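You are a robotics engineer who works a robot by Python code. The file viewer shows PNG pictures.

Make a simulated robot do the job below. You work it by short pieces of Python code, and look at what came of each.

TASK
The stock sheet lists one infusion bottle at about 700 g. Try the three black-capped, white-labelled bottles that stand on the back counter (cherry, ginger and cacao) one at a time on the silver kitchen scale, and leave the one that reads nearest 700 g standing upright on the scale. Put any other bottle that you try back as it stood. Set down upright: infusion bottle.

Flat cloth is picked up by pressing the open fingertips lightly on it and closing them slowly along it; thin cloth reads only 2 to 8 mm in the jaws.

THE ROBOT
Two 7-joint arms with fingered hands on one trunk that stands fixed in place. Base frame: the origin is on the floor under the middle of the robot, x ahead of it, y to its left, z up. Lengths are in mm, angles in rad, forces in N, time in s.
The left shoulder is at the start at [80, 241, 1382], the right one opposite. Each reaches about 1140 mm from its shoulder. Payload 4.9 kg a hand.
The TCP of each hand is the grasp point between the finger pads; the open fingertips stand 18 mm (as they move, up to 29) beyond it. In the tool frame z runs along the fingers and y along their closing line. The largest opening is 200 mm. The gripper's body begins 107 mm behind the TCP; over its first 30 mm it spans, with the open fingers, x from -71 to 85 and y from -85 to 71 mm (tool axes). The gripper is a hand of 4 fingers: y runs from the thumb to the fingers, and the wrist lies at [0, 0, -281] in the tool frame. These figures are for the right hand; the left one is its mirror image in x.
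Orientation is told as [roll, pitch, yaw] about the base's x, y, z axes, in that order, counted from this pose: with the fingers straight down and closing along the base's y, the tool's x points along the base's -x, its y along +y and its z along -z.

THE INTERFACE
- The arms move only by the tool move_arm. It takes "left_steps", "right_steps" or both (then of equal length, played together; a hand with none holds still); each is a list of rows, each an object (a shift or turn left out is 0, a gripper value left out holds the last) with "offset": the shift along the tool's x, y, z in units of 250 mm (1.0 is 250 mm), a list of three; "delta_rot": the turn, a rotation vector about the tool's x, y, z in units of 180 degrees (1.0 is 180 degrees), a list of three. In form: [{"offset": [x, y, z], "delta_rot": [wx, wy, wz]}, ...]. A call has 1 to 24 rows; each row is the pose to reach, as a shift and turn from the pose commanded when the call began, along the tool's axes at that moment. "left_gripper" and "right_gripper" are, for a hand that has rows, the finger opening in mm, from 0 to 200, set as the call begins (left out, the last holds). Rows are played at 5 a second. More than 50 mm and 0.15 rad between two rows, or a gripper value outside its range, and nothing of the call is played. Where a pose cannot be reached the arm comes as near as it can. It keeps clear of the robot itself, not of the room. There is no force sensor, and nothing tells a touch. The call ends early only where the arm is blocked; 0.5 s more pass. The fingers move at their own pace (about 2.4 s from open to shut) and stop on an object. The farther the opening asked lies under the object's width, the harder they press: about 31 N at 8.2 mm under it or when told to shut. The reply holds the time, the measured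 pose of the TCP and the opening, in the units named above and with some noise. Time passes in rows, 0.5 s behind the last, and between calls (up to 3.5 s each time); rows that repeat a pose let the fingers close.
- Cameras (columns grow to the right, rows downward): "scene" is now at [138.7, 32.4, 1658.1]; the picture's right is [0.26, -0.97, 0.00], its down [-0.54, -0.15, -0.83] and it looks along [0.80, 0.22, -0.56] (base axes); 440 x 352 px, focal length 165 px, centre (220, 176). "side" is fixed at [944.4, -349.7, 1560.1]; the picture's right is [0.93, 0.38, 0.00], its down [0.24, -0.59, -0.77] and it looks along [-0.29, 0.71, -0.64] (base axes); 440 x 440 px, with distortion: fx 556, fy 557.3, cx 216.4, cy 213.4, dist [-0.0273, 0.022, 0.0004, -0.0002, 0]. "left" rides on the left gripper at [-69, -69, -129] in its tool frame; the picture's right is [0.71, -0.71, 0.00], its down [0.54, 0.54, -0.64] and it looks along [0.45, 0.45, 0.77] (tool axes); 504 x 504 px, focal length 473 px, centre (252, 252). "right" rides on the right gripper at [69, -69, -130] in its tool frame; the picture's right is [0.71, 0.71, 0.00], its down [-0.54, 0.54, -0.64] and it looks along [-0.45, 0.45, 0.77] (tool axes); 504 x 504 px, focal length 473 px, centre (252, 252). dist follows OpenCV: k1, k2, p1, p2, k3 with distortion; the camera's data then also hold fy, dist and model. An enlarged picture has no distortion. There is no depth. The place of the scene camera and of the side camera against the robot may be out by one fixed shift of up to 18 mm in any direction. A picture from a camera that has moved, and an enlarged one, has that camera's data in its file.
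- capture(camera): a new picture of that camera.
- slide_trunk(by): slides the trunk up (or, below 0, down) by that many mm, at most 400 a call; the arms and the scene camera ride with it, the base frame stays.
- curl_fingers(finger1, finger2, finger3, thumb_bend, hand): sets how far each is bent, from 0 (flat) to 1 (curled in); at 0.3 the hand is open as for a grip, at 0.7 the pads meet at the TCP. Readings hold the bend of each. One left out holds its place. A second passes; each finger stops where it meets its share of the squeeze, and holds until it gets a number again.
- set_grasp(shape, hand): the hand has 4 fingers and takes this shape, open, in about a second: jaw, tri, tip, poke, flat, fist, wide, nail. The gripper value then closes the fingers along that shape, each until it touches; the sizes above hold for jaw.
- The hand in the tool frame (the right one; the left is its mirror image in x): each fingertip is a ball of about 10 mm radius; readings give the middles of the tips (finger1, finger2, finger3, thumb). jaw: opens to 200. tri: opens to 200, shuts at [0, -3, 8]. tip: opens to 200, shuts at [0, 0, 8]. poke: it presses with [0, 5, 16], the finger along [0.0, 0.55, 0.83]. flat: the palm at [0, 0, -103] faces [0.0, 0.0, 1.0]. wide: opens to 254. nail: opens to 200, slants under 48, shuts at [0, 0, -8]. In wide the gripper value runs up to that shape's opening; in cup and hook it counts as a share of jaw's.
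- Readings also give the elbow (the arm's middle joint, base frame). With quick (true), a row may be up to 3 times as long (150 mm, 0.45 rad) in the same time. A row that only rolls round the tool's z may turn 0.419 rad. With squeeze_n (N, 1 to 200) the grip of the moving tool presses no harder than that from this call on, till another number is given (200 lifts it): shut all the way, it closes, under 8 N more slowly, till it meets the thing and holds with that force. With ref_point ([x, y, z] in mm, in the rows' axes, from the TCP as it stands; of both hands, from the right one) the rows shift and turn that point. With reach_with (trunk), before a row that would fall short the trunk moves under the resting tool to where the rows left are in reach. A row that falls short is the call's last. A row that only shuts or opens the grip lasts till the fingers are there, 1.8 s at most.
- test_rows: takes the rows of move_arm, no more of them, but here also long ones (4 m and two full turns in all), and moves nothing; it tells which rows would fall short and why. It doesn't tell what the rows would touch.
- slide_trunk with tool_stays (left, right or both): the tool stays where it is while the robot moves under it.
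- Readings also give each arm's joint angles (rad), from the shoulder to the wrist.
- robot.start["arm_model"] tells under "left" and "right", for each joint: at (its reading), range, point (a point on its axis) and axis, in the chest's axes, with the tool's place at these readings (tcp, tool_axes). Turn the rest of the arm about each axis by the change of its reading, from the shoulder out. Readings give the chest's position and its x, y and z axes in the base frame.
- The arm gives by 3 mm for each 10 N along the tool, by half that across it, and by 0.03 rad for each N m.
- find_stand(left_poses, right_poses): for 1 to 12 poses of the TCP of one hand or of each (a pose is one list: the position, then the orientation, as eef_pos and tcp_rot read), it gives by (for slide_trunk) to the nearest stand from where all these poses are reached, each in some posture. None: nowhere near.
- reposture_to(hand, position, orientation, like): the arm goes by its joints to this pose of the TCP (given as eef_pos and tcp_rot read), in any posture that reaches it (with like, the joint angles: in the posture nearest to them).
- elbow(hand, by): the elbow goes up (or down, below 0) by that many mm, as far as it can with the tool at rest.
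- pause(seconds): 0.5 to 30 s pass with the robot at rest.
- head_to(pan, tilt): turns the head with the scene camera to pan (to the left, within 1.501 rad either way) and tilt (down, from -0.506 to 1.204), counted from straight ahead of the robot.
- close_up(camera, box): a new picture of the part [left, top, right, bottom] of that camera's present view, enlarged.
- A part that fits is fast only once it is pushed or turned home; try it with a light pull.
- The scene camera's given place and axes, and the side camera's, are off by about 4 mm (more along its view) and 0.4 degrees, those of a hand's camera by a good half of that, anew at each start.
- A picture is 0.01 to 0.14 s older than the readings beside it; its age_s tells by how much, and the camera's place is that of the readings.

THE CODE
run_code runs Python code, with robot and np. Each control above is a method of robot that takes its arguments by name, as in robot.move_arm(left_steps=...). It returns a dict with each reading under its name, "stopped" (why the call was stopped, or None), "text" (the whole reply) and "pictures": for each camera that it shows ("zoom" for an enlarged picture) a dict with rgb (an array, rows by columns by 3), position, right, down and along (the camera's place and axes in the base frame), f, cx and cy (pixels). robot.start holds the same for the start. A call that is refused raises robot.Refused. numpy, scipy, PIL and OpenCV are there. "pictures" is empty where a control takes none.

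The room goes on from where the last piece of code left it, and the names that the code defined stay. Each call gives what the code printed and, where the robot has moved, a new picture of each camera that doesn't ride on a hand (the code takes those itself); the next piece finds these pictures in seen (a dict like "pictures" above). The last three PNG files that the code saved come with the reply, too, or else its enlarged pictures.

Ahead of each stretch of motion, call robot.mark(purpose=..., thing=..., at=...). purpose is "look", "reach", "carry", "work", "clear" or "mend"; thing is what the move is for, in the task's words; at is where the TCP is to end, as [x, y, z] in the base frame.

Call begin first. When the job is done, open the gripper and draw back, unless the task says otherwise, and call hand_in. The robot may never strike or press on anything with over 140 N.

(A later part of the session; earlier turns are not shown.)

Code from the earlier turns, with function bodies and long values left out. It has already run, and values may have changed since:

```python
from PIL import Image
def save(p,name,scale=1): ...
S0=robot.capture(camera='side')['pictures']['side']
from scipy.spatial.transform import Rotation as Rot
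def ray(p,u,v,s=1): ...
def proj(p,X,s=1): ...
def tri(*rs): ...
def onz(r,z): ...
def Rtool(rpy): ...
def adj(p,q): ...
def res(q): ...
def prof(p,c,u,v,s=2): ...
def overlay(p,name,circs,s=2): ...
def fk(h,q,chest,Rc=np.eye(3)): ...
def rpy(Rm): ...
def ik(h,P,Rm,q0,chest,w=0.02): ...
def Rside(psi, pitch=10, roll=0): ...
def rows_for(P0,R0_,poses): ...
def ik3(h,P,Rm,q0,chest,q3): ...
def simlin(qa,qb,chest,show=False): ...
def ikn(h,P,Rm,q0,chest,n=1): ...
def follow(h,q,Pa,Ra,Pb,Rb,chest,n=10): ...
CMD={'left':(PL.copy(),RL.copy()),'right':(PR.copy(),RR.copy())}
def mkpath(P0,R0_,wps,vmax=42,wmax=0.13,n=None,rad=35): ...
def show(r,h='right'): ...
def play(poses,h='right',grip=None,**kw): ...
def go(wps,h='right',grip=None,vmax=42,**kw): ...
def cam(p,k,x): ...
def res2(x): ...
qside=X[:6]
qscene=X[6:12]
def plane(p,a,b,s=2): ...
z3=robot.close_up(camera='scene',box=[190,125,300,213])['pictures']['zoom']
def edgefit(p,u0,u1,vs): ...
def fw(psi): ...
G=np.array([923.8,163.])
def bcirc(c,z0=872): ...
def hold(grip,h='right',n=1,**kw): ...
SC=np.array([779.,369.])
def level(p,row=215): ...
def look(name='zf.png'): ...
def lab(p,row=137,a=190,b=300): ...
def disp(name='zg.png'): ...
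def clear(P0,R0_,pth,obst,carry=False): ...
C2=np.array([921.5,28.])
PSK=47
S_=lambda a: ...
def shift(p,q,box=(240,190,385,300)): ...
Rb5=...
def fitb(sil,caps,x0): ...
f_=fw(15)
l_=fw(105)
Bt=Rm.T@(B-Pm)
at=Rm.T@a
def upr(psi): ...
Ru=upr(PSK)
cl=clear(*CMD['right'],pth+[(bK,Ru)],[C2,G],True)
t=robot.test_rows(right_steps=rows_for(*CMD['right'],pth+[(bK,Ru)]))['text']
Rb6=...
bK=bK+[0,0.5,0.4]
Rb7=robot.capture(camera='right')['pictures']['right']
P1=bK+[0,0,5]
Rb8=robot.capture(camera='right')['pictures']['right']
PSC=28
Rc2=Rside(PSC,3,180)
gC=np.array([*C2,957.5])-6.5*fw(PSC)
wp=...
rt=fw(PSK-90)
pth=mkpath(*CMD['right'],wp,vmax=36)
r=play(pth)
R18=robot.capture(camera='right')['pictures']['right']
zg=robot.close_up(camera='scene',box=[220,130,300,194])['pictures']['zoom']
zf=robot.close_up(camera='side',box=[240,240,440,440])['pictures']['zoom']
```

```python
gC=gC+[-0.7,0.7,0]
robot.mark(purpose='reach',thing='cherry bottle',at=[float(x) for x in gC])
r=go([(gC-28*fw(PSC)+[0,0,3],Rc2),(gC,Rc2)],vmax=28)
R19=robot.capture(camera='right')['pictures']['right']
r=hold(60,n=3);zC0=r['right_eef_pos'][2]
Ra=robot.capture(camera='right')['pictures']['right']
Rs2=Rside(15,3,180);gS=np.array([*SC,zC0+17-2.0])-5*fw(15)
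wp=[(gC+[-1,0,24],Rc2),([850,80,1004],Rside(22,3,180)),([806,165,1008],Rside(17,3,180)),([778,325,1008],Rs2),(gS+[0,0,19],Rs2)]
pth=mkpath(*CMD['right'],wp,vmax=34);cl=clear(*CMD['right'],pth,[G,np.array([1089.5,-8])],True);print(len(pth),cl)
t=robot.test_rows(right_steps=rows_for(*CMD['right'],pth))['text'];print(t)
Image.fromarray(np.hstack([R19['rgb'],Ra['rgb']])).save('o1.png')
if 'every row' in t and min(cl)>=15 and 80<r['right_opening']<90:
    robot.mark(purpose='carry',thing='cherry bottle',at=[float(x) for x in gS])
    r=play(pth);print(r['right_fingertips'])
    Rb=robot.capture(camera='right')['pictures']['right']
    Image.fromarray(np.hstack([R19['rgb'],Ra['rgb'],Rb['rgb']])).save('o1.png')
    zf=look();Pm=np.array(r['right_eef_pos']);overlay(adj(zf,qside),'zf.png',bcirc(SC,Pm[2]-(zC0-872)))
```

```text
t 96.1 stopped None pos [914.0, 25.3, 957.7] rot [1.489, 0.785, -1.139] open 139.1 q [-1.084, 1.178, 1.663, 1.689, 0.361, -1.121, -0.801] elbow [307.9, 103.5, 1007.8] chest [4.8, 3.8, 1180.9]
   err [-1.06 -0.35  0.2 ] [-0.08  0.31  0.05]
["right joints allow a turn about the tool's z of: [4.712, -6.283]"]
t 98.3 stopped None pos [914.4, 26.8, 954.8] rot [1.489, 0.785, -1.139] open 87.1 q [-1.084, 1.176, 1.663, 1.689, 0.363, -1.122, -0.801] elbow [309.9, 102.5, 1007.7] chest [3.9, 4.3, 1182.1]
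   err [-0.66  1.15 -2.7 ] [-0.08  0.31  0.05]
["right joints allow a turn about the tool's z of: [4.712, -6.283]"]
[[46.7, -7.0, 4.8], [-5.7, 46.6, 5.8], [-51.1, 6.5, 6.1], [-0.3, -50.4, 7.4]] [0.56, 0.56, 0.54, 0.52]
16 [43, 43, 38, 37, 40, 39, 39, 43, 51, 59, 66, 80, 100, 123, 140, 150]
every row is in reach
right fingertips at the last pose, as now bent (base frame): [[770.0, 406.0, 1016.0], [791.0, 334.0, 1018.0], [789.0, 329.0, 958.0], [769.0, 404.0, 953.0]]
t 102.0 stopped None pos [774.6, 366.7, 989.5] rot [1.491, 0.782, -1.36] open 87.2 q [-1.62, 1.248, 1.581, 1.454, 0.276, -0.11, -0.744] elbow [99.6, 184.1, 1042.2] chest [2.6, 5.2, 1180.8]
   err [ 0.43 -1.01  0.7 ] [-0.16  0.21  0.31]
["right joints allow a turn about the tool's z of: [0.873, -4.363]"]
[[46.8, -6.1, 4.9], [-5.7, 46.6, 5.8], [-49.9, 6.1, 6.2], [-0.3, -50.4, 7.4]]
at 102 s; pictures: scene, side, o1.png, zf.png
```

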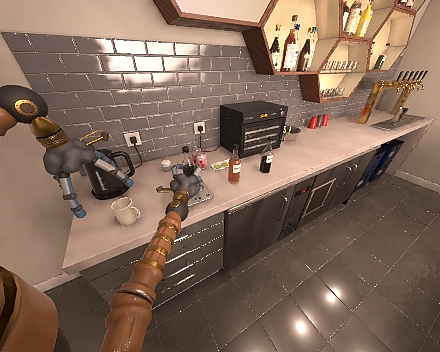

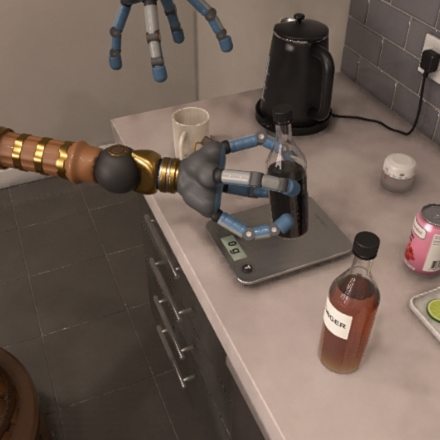

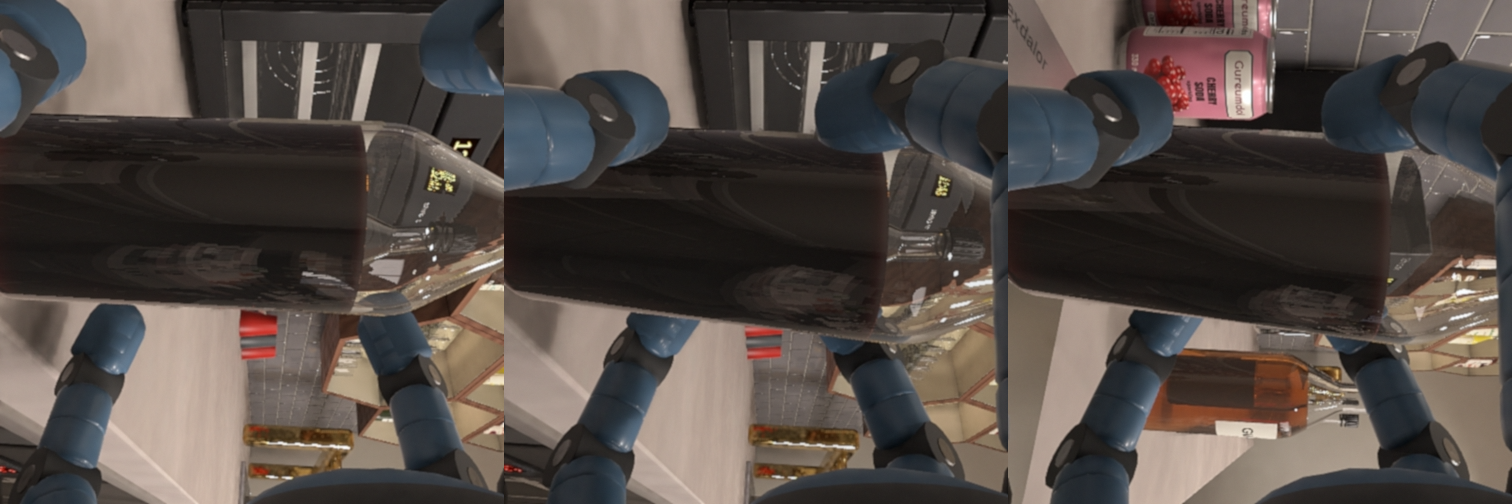

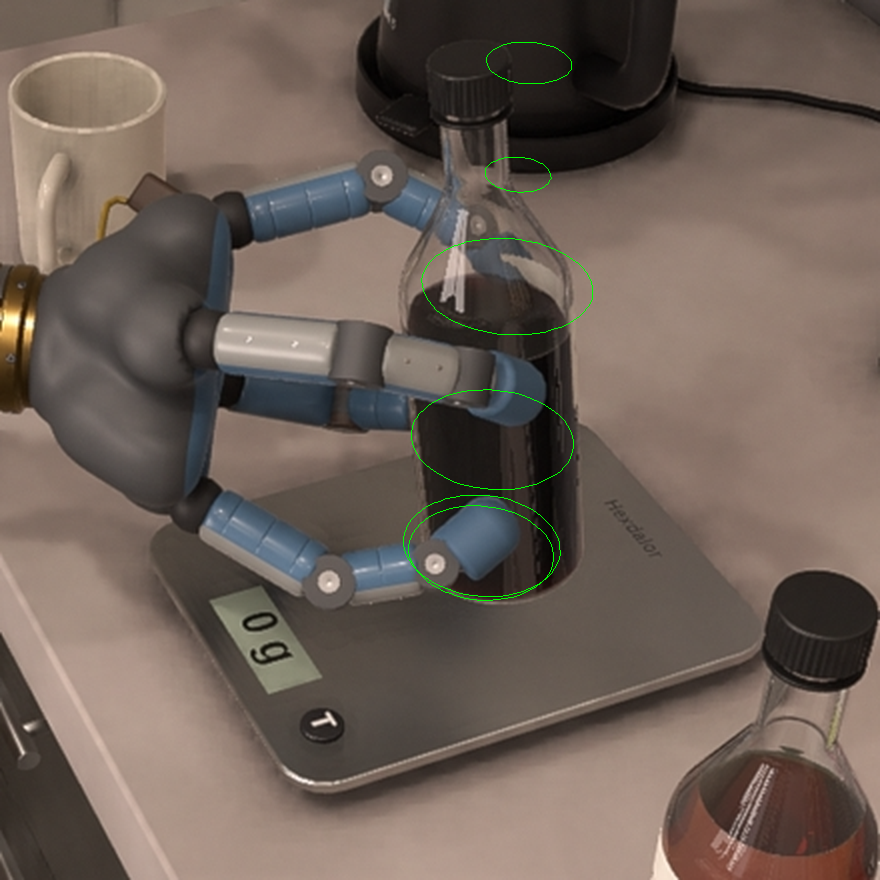

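```python
zf=robot.close_up(camera='side',box=[200,95,365,260])['pictures']['zoom'];save(zf,'zf.png',2)
zg=robot.close_up(camera='scene',box=[150,135,230,199])['pictures']['zoom'];save(zg,'zg.png',2)
save(Rb,'o1.png',2)
Pm=np.array(r['right_eef_pos']);Rm=Rtool(r['right_tcp_rot'])
```

```text
at 102 s; pictures: zf.png, zg.png, o1.png
```

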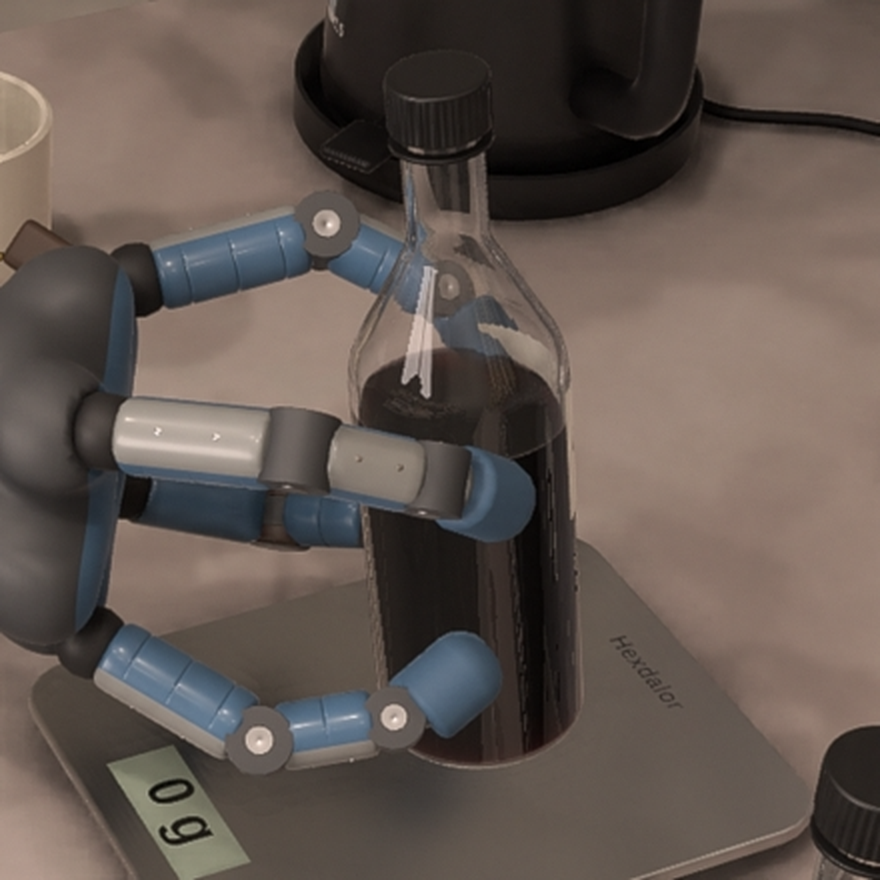

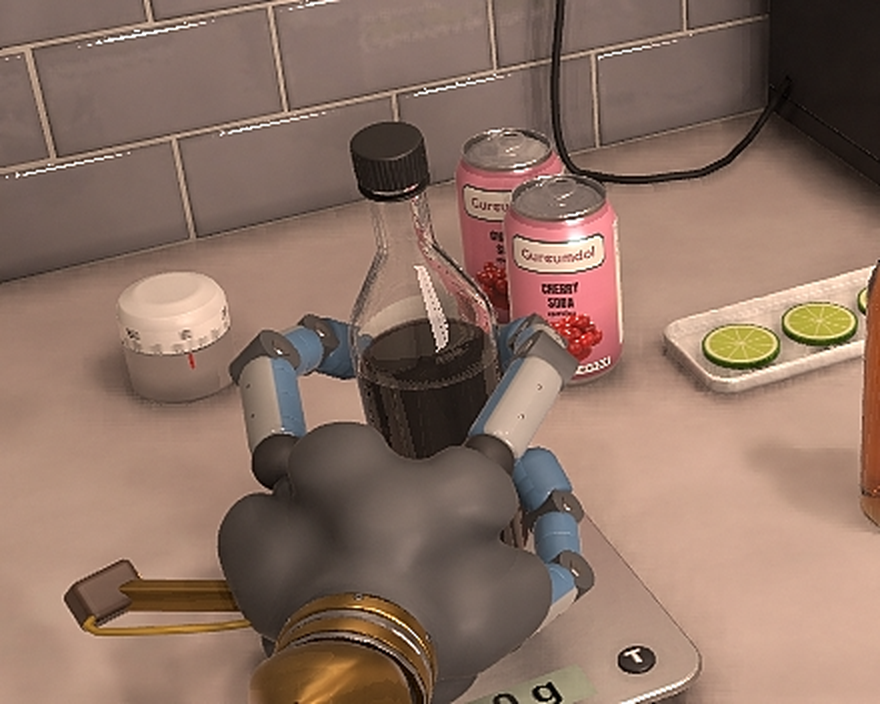

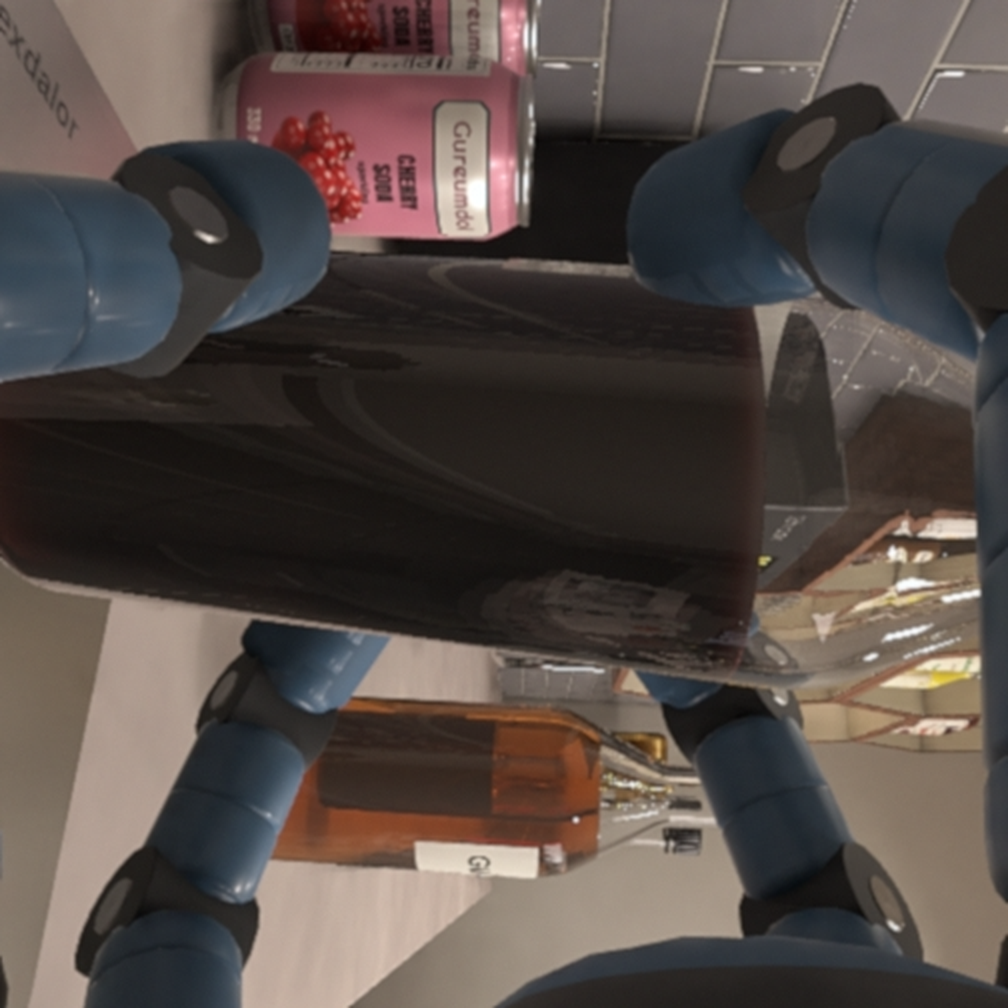

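```python
pz=adj(zf,qside);ps=adj(zg,qscene)
B,a,fun=fitb([(pz,349,390),(pz,377,650),(pz,572,390),(pz,582,700),(Rb,340,252),(Rb,620,264),(Rb,100,595),(Rb,400,636),(Rb,760,686),(ps,355,350),(ps,498,340)],[(pz,439,75),(ps,387,142)],np.array([790,368,910,0,0.]))
print(B,a,fun);print('tilt fwd,left deg',np.degrees(a@f_),np.degrees(a@l_),'base rel',(B-Pm)@f_,(B-Pm)@l_,B[2]-Pm[2])
Bt=Rm.T@(B-Pm);at=Rm.T@a
aa=Rs2@at;ax=np.cross(aa,[0,0,1]);rv=ax/np.linalg.norm(ax)*np.arcsin(np.linalg.norm(ax))
Rf=Rot.from_rotvec(rv).as_matrix()@Rs2
B0=CMD['right'][0]+Rs2@Bt;B1=np.array([B0[0]-4,B0[1],889-1.5])
pth=[]
for s,sz in((.3,.1),(.7,.35),(1,.62),(1,.87),(1,1)):
    Ri=Rot.from_rotvec(rv*s).as_matrix()@Rs2;Bi=B0+(B1-B0)*[s,s,sz];pth.append((Bi-Ri@Bt,Ri))
print(B0,B1,pth[-1][0],Rf[:,2])
t=robot.test_rows(right_steps=rows_for(*CMD['right'],pth))['text'];print(t)
if 'every row' in t and np.abs(fun).max()<2.5 and 4<np.degrees(np.linalg.norm(rv))<11:
    gS=pth[-1][0]
    robot.mark(purpose='carry',thing='cherry bottle',at=[float(x) for x in gS])
    r=play(pth)
    zf=look();overlay(adj(zf,qside),'zf.png',bcirc(B1[:2],889))
    zg=robot.close_up(camera='scene',box=[150,143,230,207])['pictures']['zoom'];overlay(adj(zg,qscene),'zg.png',bcirc(B1[:2],889))
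```

```text
[790.17 364.19 908.31] [-0.14 -0.01  0.99] [ 0.01 -0.93  0.48 -0.5   0.63  1.45  0.39  0.84  1.45 -1.78 -1.15  0.88  0.09 -0.25 -0.39  0.76  0.02]
tilt fwd,left deg -7.623733284272417 1.5070710896026516 base rel 14.389450040483677 -6.458789135869471 -81.19202309632067
[790.02 365.34 907.66] [786.02 365.34 887.5 ] [781.6  368.62 970.03] [ 0.95  0.26 -0.19]
every row is in reach
right fingertips at the last pose, as now bent (base frame): [[782.0, 406.0, 998.0], [802.0, 335.0, 997.0], [791.0, 331.0, 937.0], [772.0, 404.0, 934.0]]
t 104.8 stopped None pos [780.9, 367.7, 972.3] rot [1.306, 0.796, -1.5] open 87.2 q [-1.595, 1.285, 1.573, 1.433, -0.646, -0.176, 0.164] elbow [109.9, 191.9, 1053.9] chest [3.2, 3.7, 1180.0]
   err [-0.7  -0.92  2.27] [ 0.23 -0.28 -0.18]
["right joints allow a turn about the tool's z of: [0.175, -4.363]"]
at 105 s; pictures: scene, side, zf.png, zg.png
```

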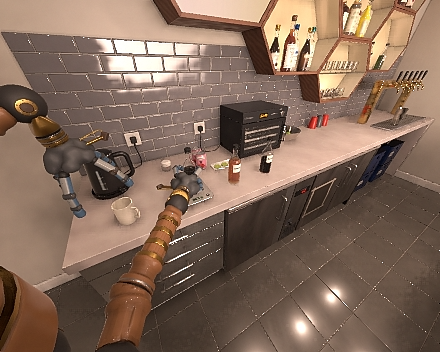

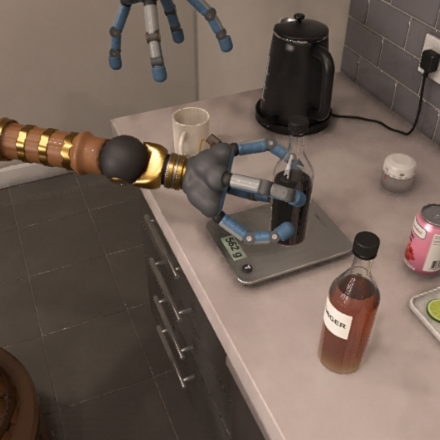

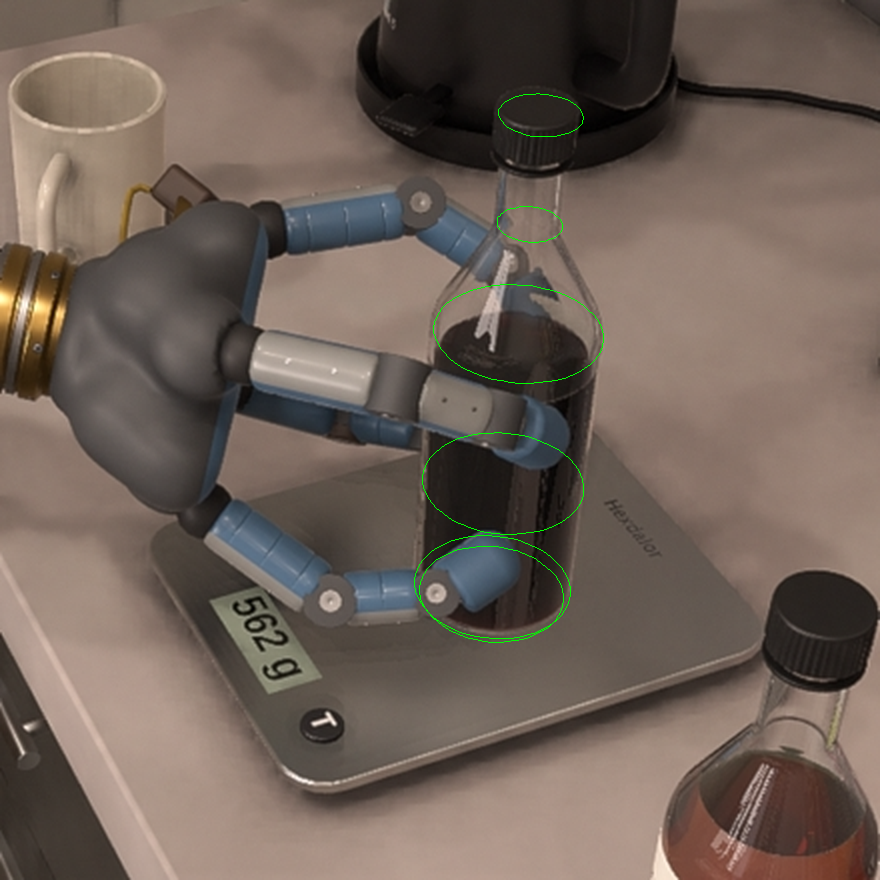

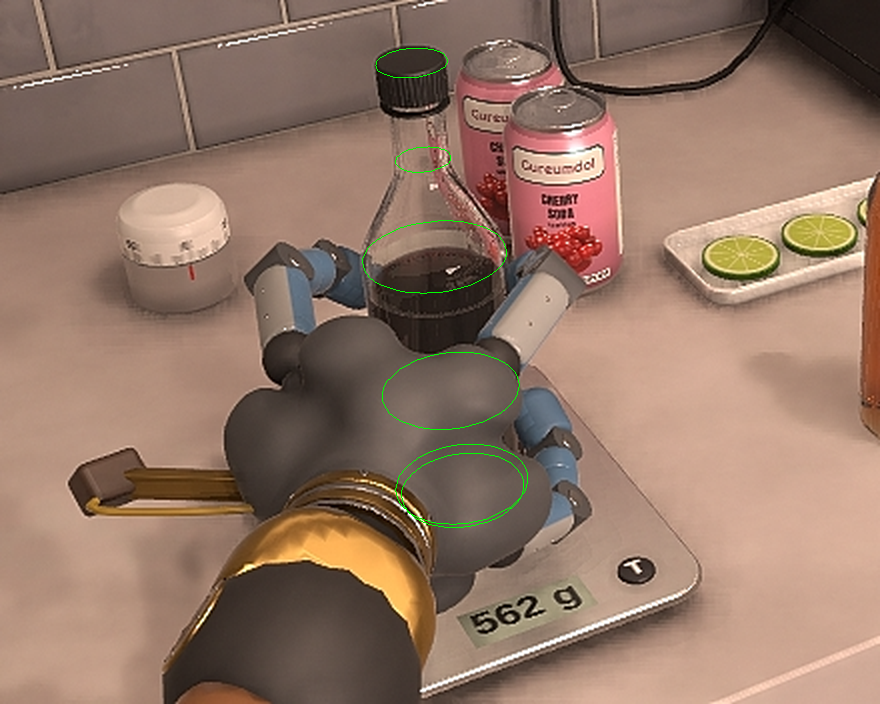

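```python
P1=gS+[0,0,6];rt=fw(-75);Pend=np.array([675,215,1030.])
robot.mark(purpose='clear',thing='cherry bottle',at=[float(x) for x in Pend])
r=play([(gS+[0,0,1],Rf),(gS+[0,0,3],Rf),(P1,Rf)],grip=142);print(r['right_fingertips'])
wp=[(P1-42*fw(15)+3*rt+[0,0,12],Rf),(P1-88*fw(15)+14*rt+[0,0,32],Rf),(Pend,Rside(22,10,180))]
pth=mkpath(*CMD['right'],wp,vmax=36);cl=clear(*CMD['right'],pth,[B1[:2]+[-1,1],G]);print(cl)
t=robot.test_rows(right_steps=rows_for(*CMD['right'],pth))['text'];print(t)
if 'every row' in t and r['right_opening']>132 and min(cl)>=4:
    r=play(pth)
zf=robot.close_up(camera='side',box=[170,95,440,365])['pictures']['zoom'];save(zf,'zf.png',2)
z4=robot.close_up(camera='scene',box=[190,125,300,213])['pictures']['zoom']
Image.fromarray(np.hstack([z3['rgb'],z4['rgb']])).resize((1760,704),Image.LANCZOS).save('o1.png')
zg=robot.close_up(camera='scene',box=[150,143,230,207])['pictures']['zoom'];save(zg,'zg.png',2)
```

```text
t 105.9 stopped None pos [780.4, 369.0, 977.1] rot [1.302, 0.795, -1.5] open 119.0 q [-1.595, 1.295, 1.574, 1.435, -0.654, -0.178, 0.161] elbow [110.2, 187.9, 1056.1] chest [3.1, 3.6, 1179.9]
   err [-1.2   0.38  1.07] [ 0.16 -0.12 -0.02]
["right joints allow a turn about the tool's z of: [0.0, -4.363]"]
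[[67.7, -0.9, 7.7], [-0.6, 69.2, 7.9], [-68.7, 0.9, 8.3], [-0.2, -69.7, 8.7]]
[7, 8, 14, 32, 50, 64, 82, 97, 107]
every row is in reach
right fingertips at the last pose, as now bent (base frame): [[671.0, 270.0, 1079.0], [710.0, 172.0, 1080.0], [694.0, 166.0, 978.0], [653.0, 264.0, 976.0]]
at 106 s; pictures: scene, side, zf.png, o1.png, zg.png
```

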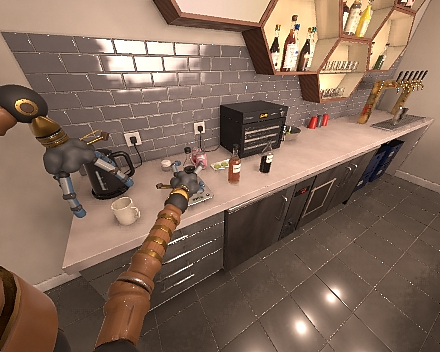

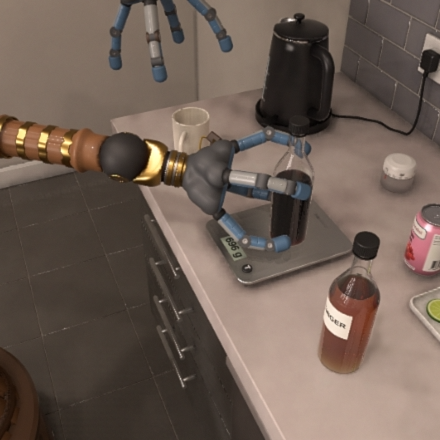

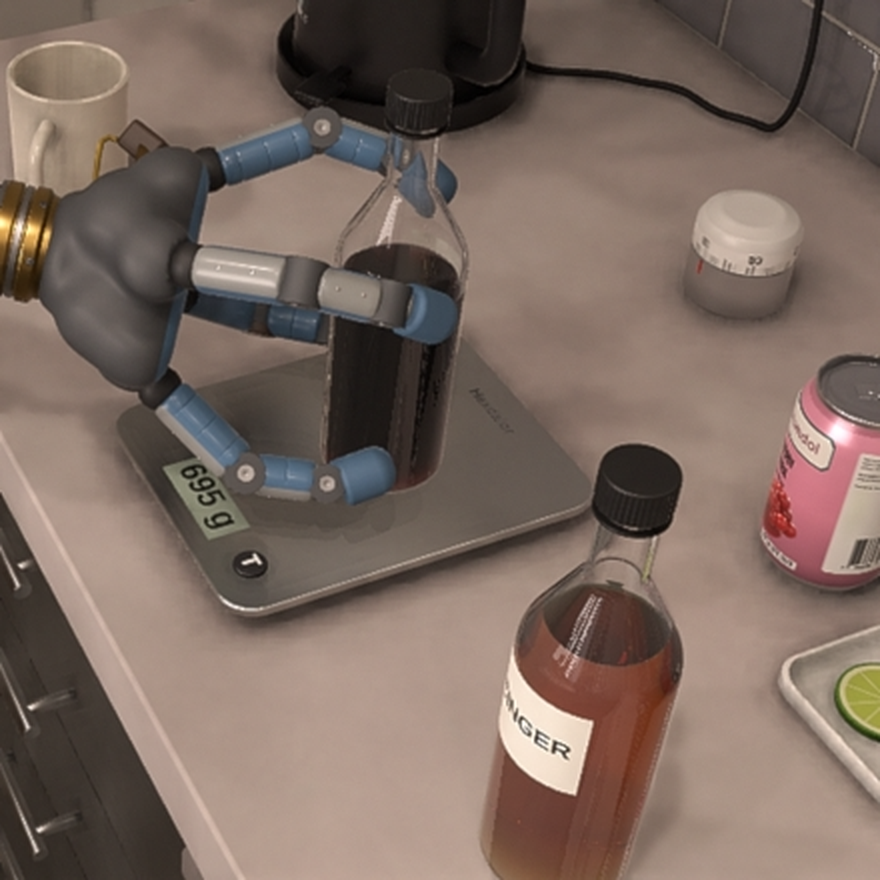

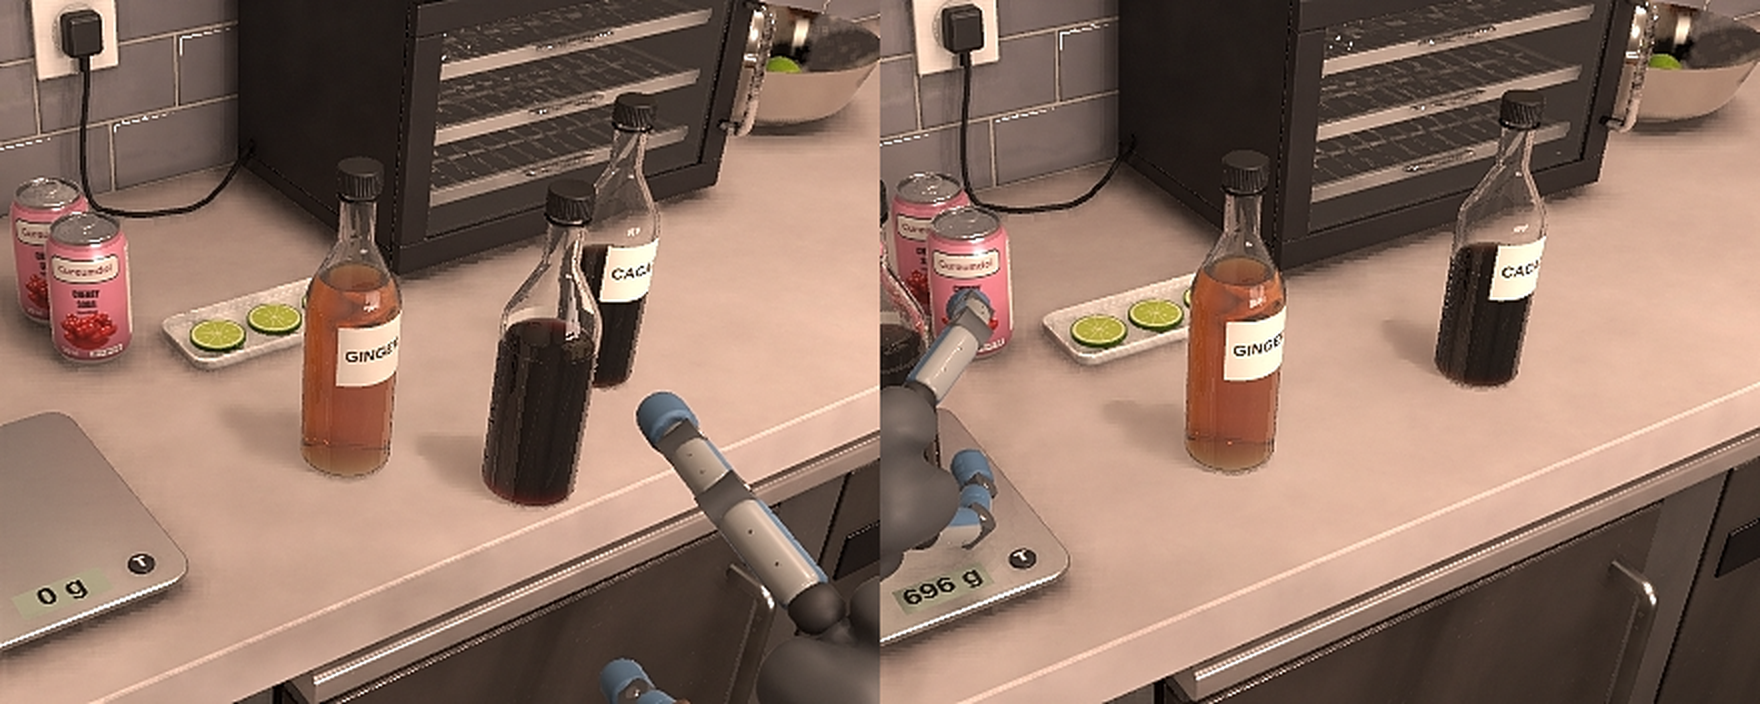

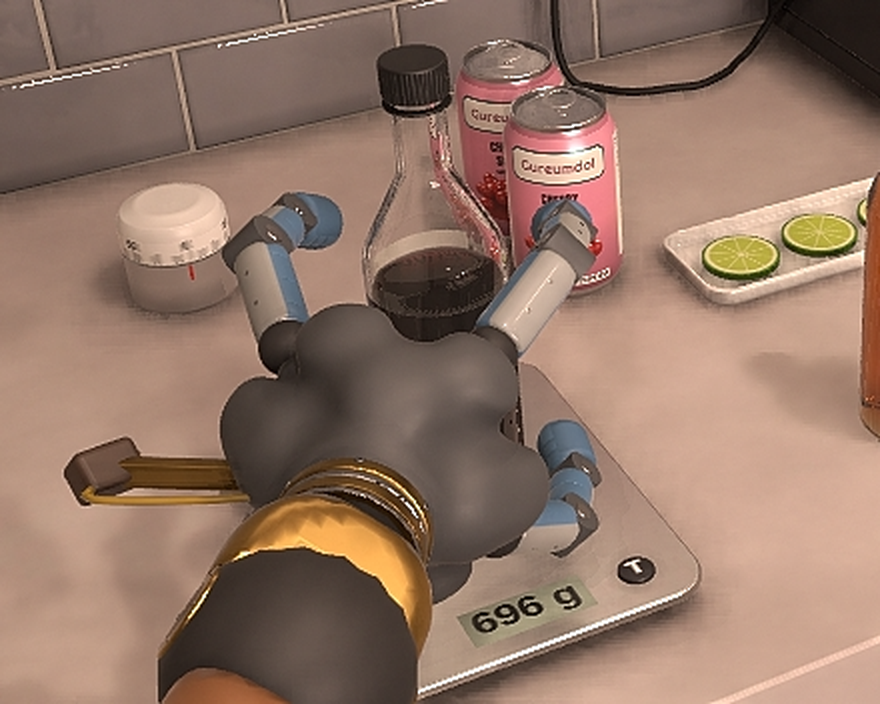

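```python
robot.mark(purpose='clear',thing='cherry bottle',at=[float(x) for x in Pend])
r=play(pth)
zf=robot.close_up(camera='side',box=[170,95,440,365])['pictures']['zoom'];save(zf,'zf.png',2)
zg=robot.close_up(camera='scene',box=[155,125,295,237])['pictures']['zoom'];save(zg,'zg.png',2)
S1=robot.capture(camera='side')['pictures']['side']
Image.fromarray(np.hstack([S0['rgb'],S1['rgb']])).resize((1760,880),Image.LANCZOS).save('o1.png')
```

```text
t 108.5 stopped None pos [675.9, 214.6, 1030.6] rot [1.327, 0.77, -1.362] open 140.1 q [-1.824, 1.014, 1.456, 2.117, -0.278, -0.768, -0.003] elbow [25.3, 139.3, 952.9] chest [3.5, 4.7, 1182.4]
   err [ 0.9 -0.4  0.6] [-0.01 -0.03 -0.21]
["right joints allow a turn about the tool's z of: [0.698, -4.014]"]
at 109 s; pictures: scene, side, zf.png, zg.png, o1.png
```

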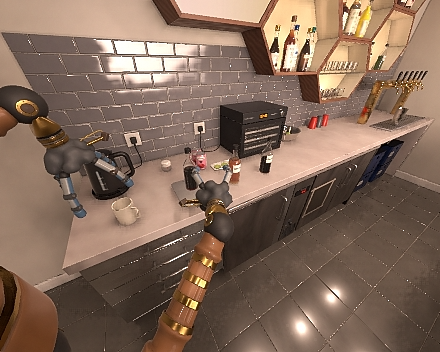

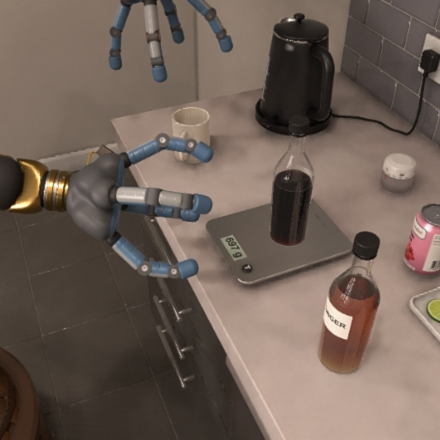

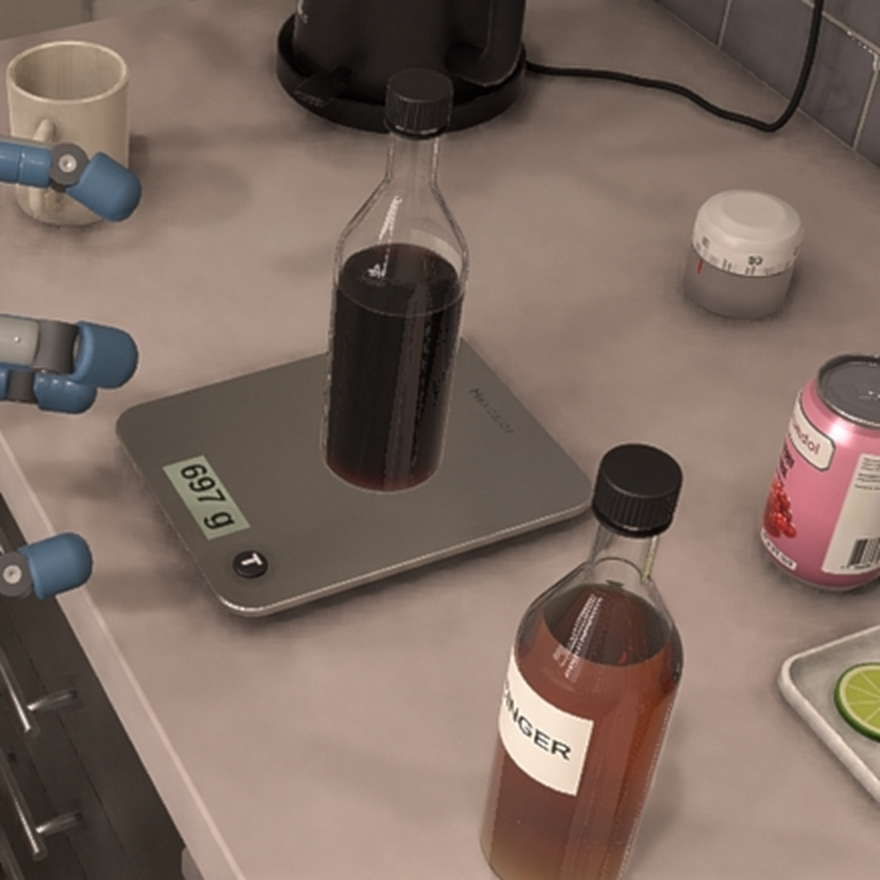

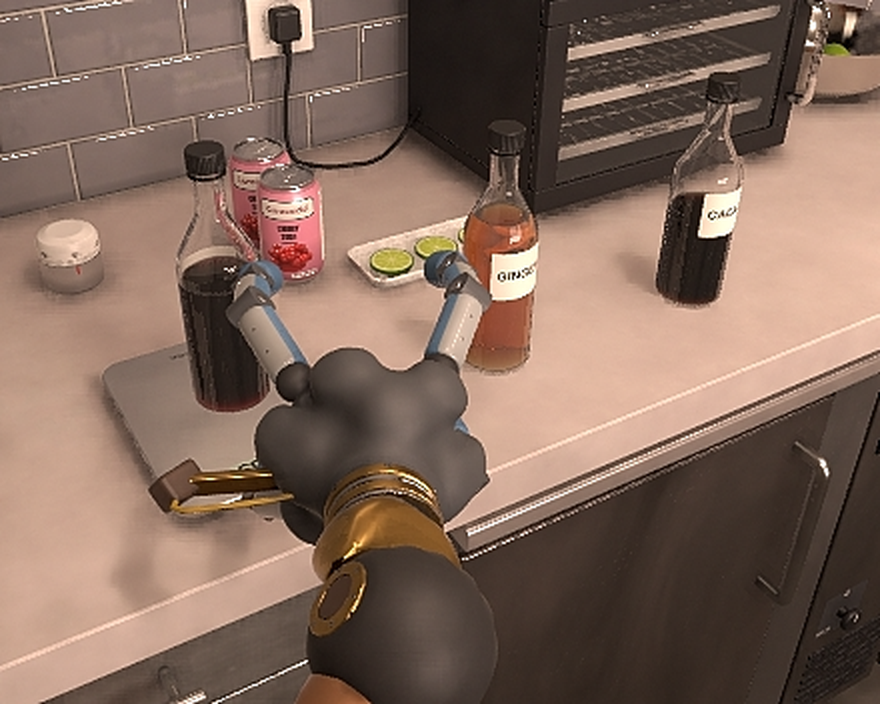

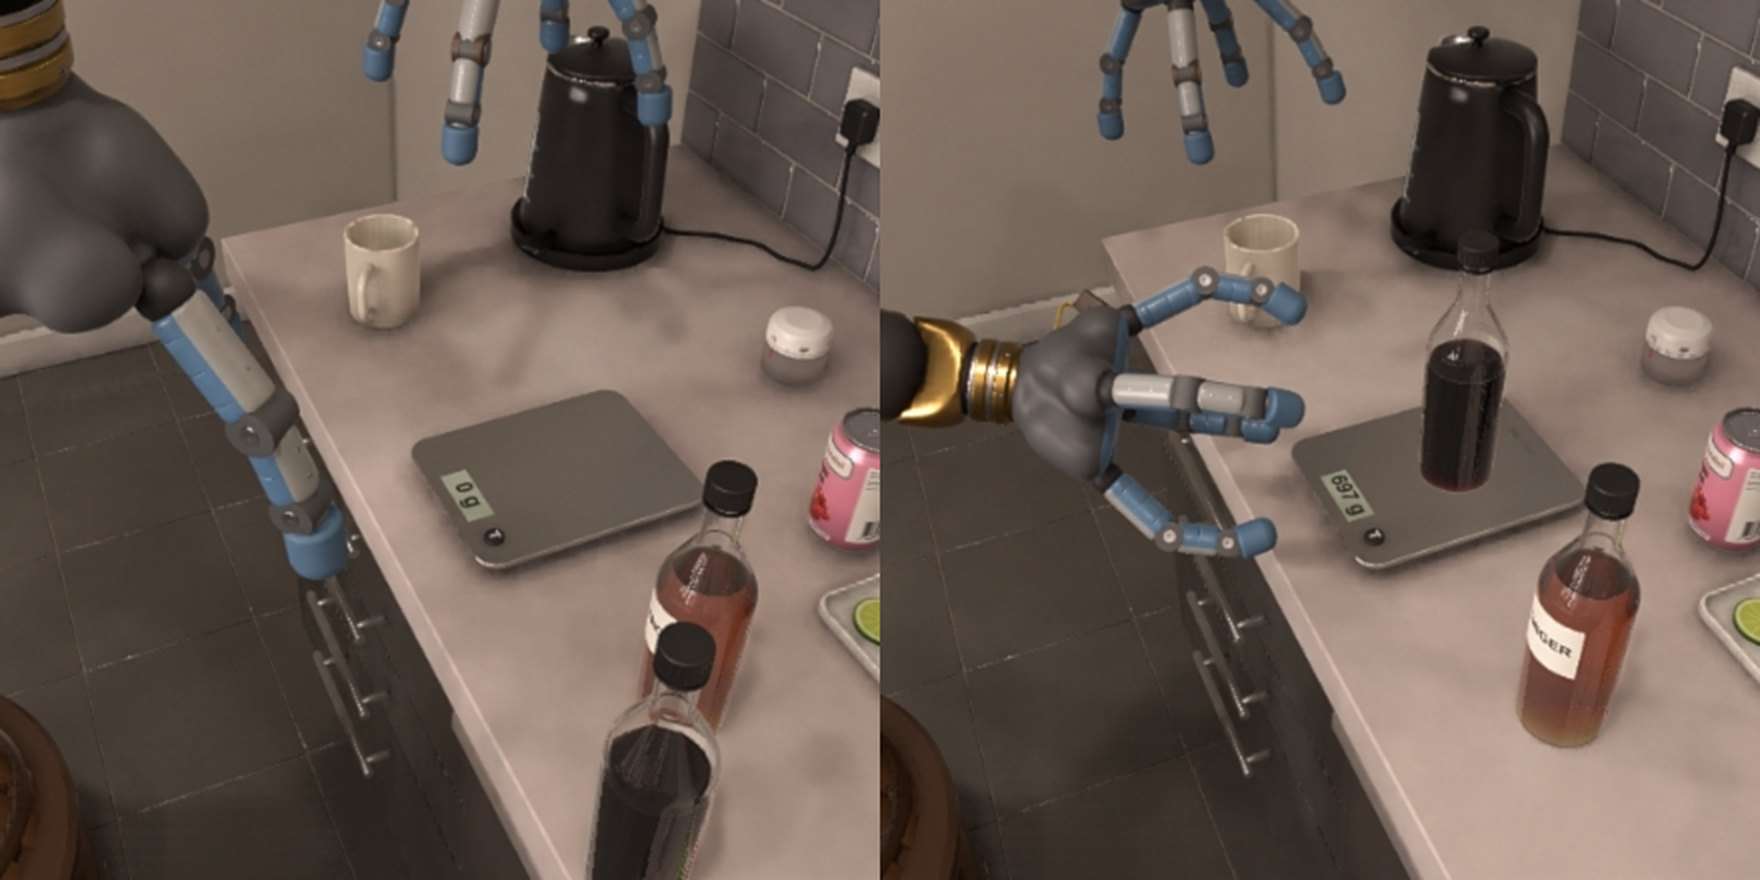

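Request:
hand_in()

```text
Handed in.
```

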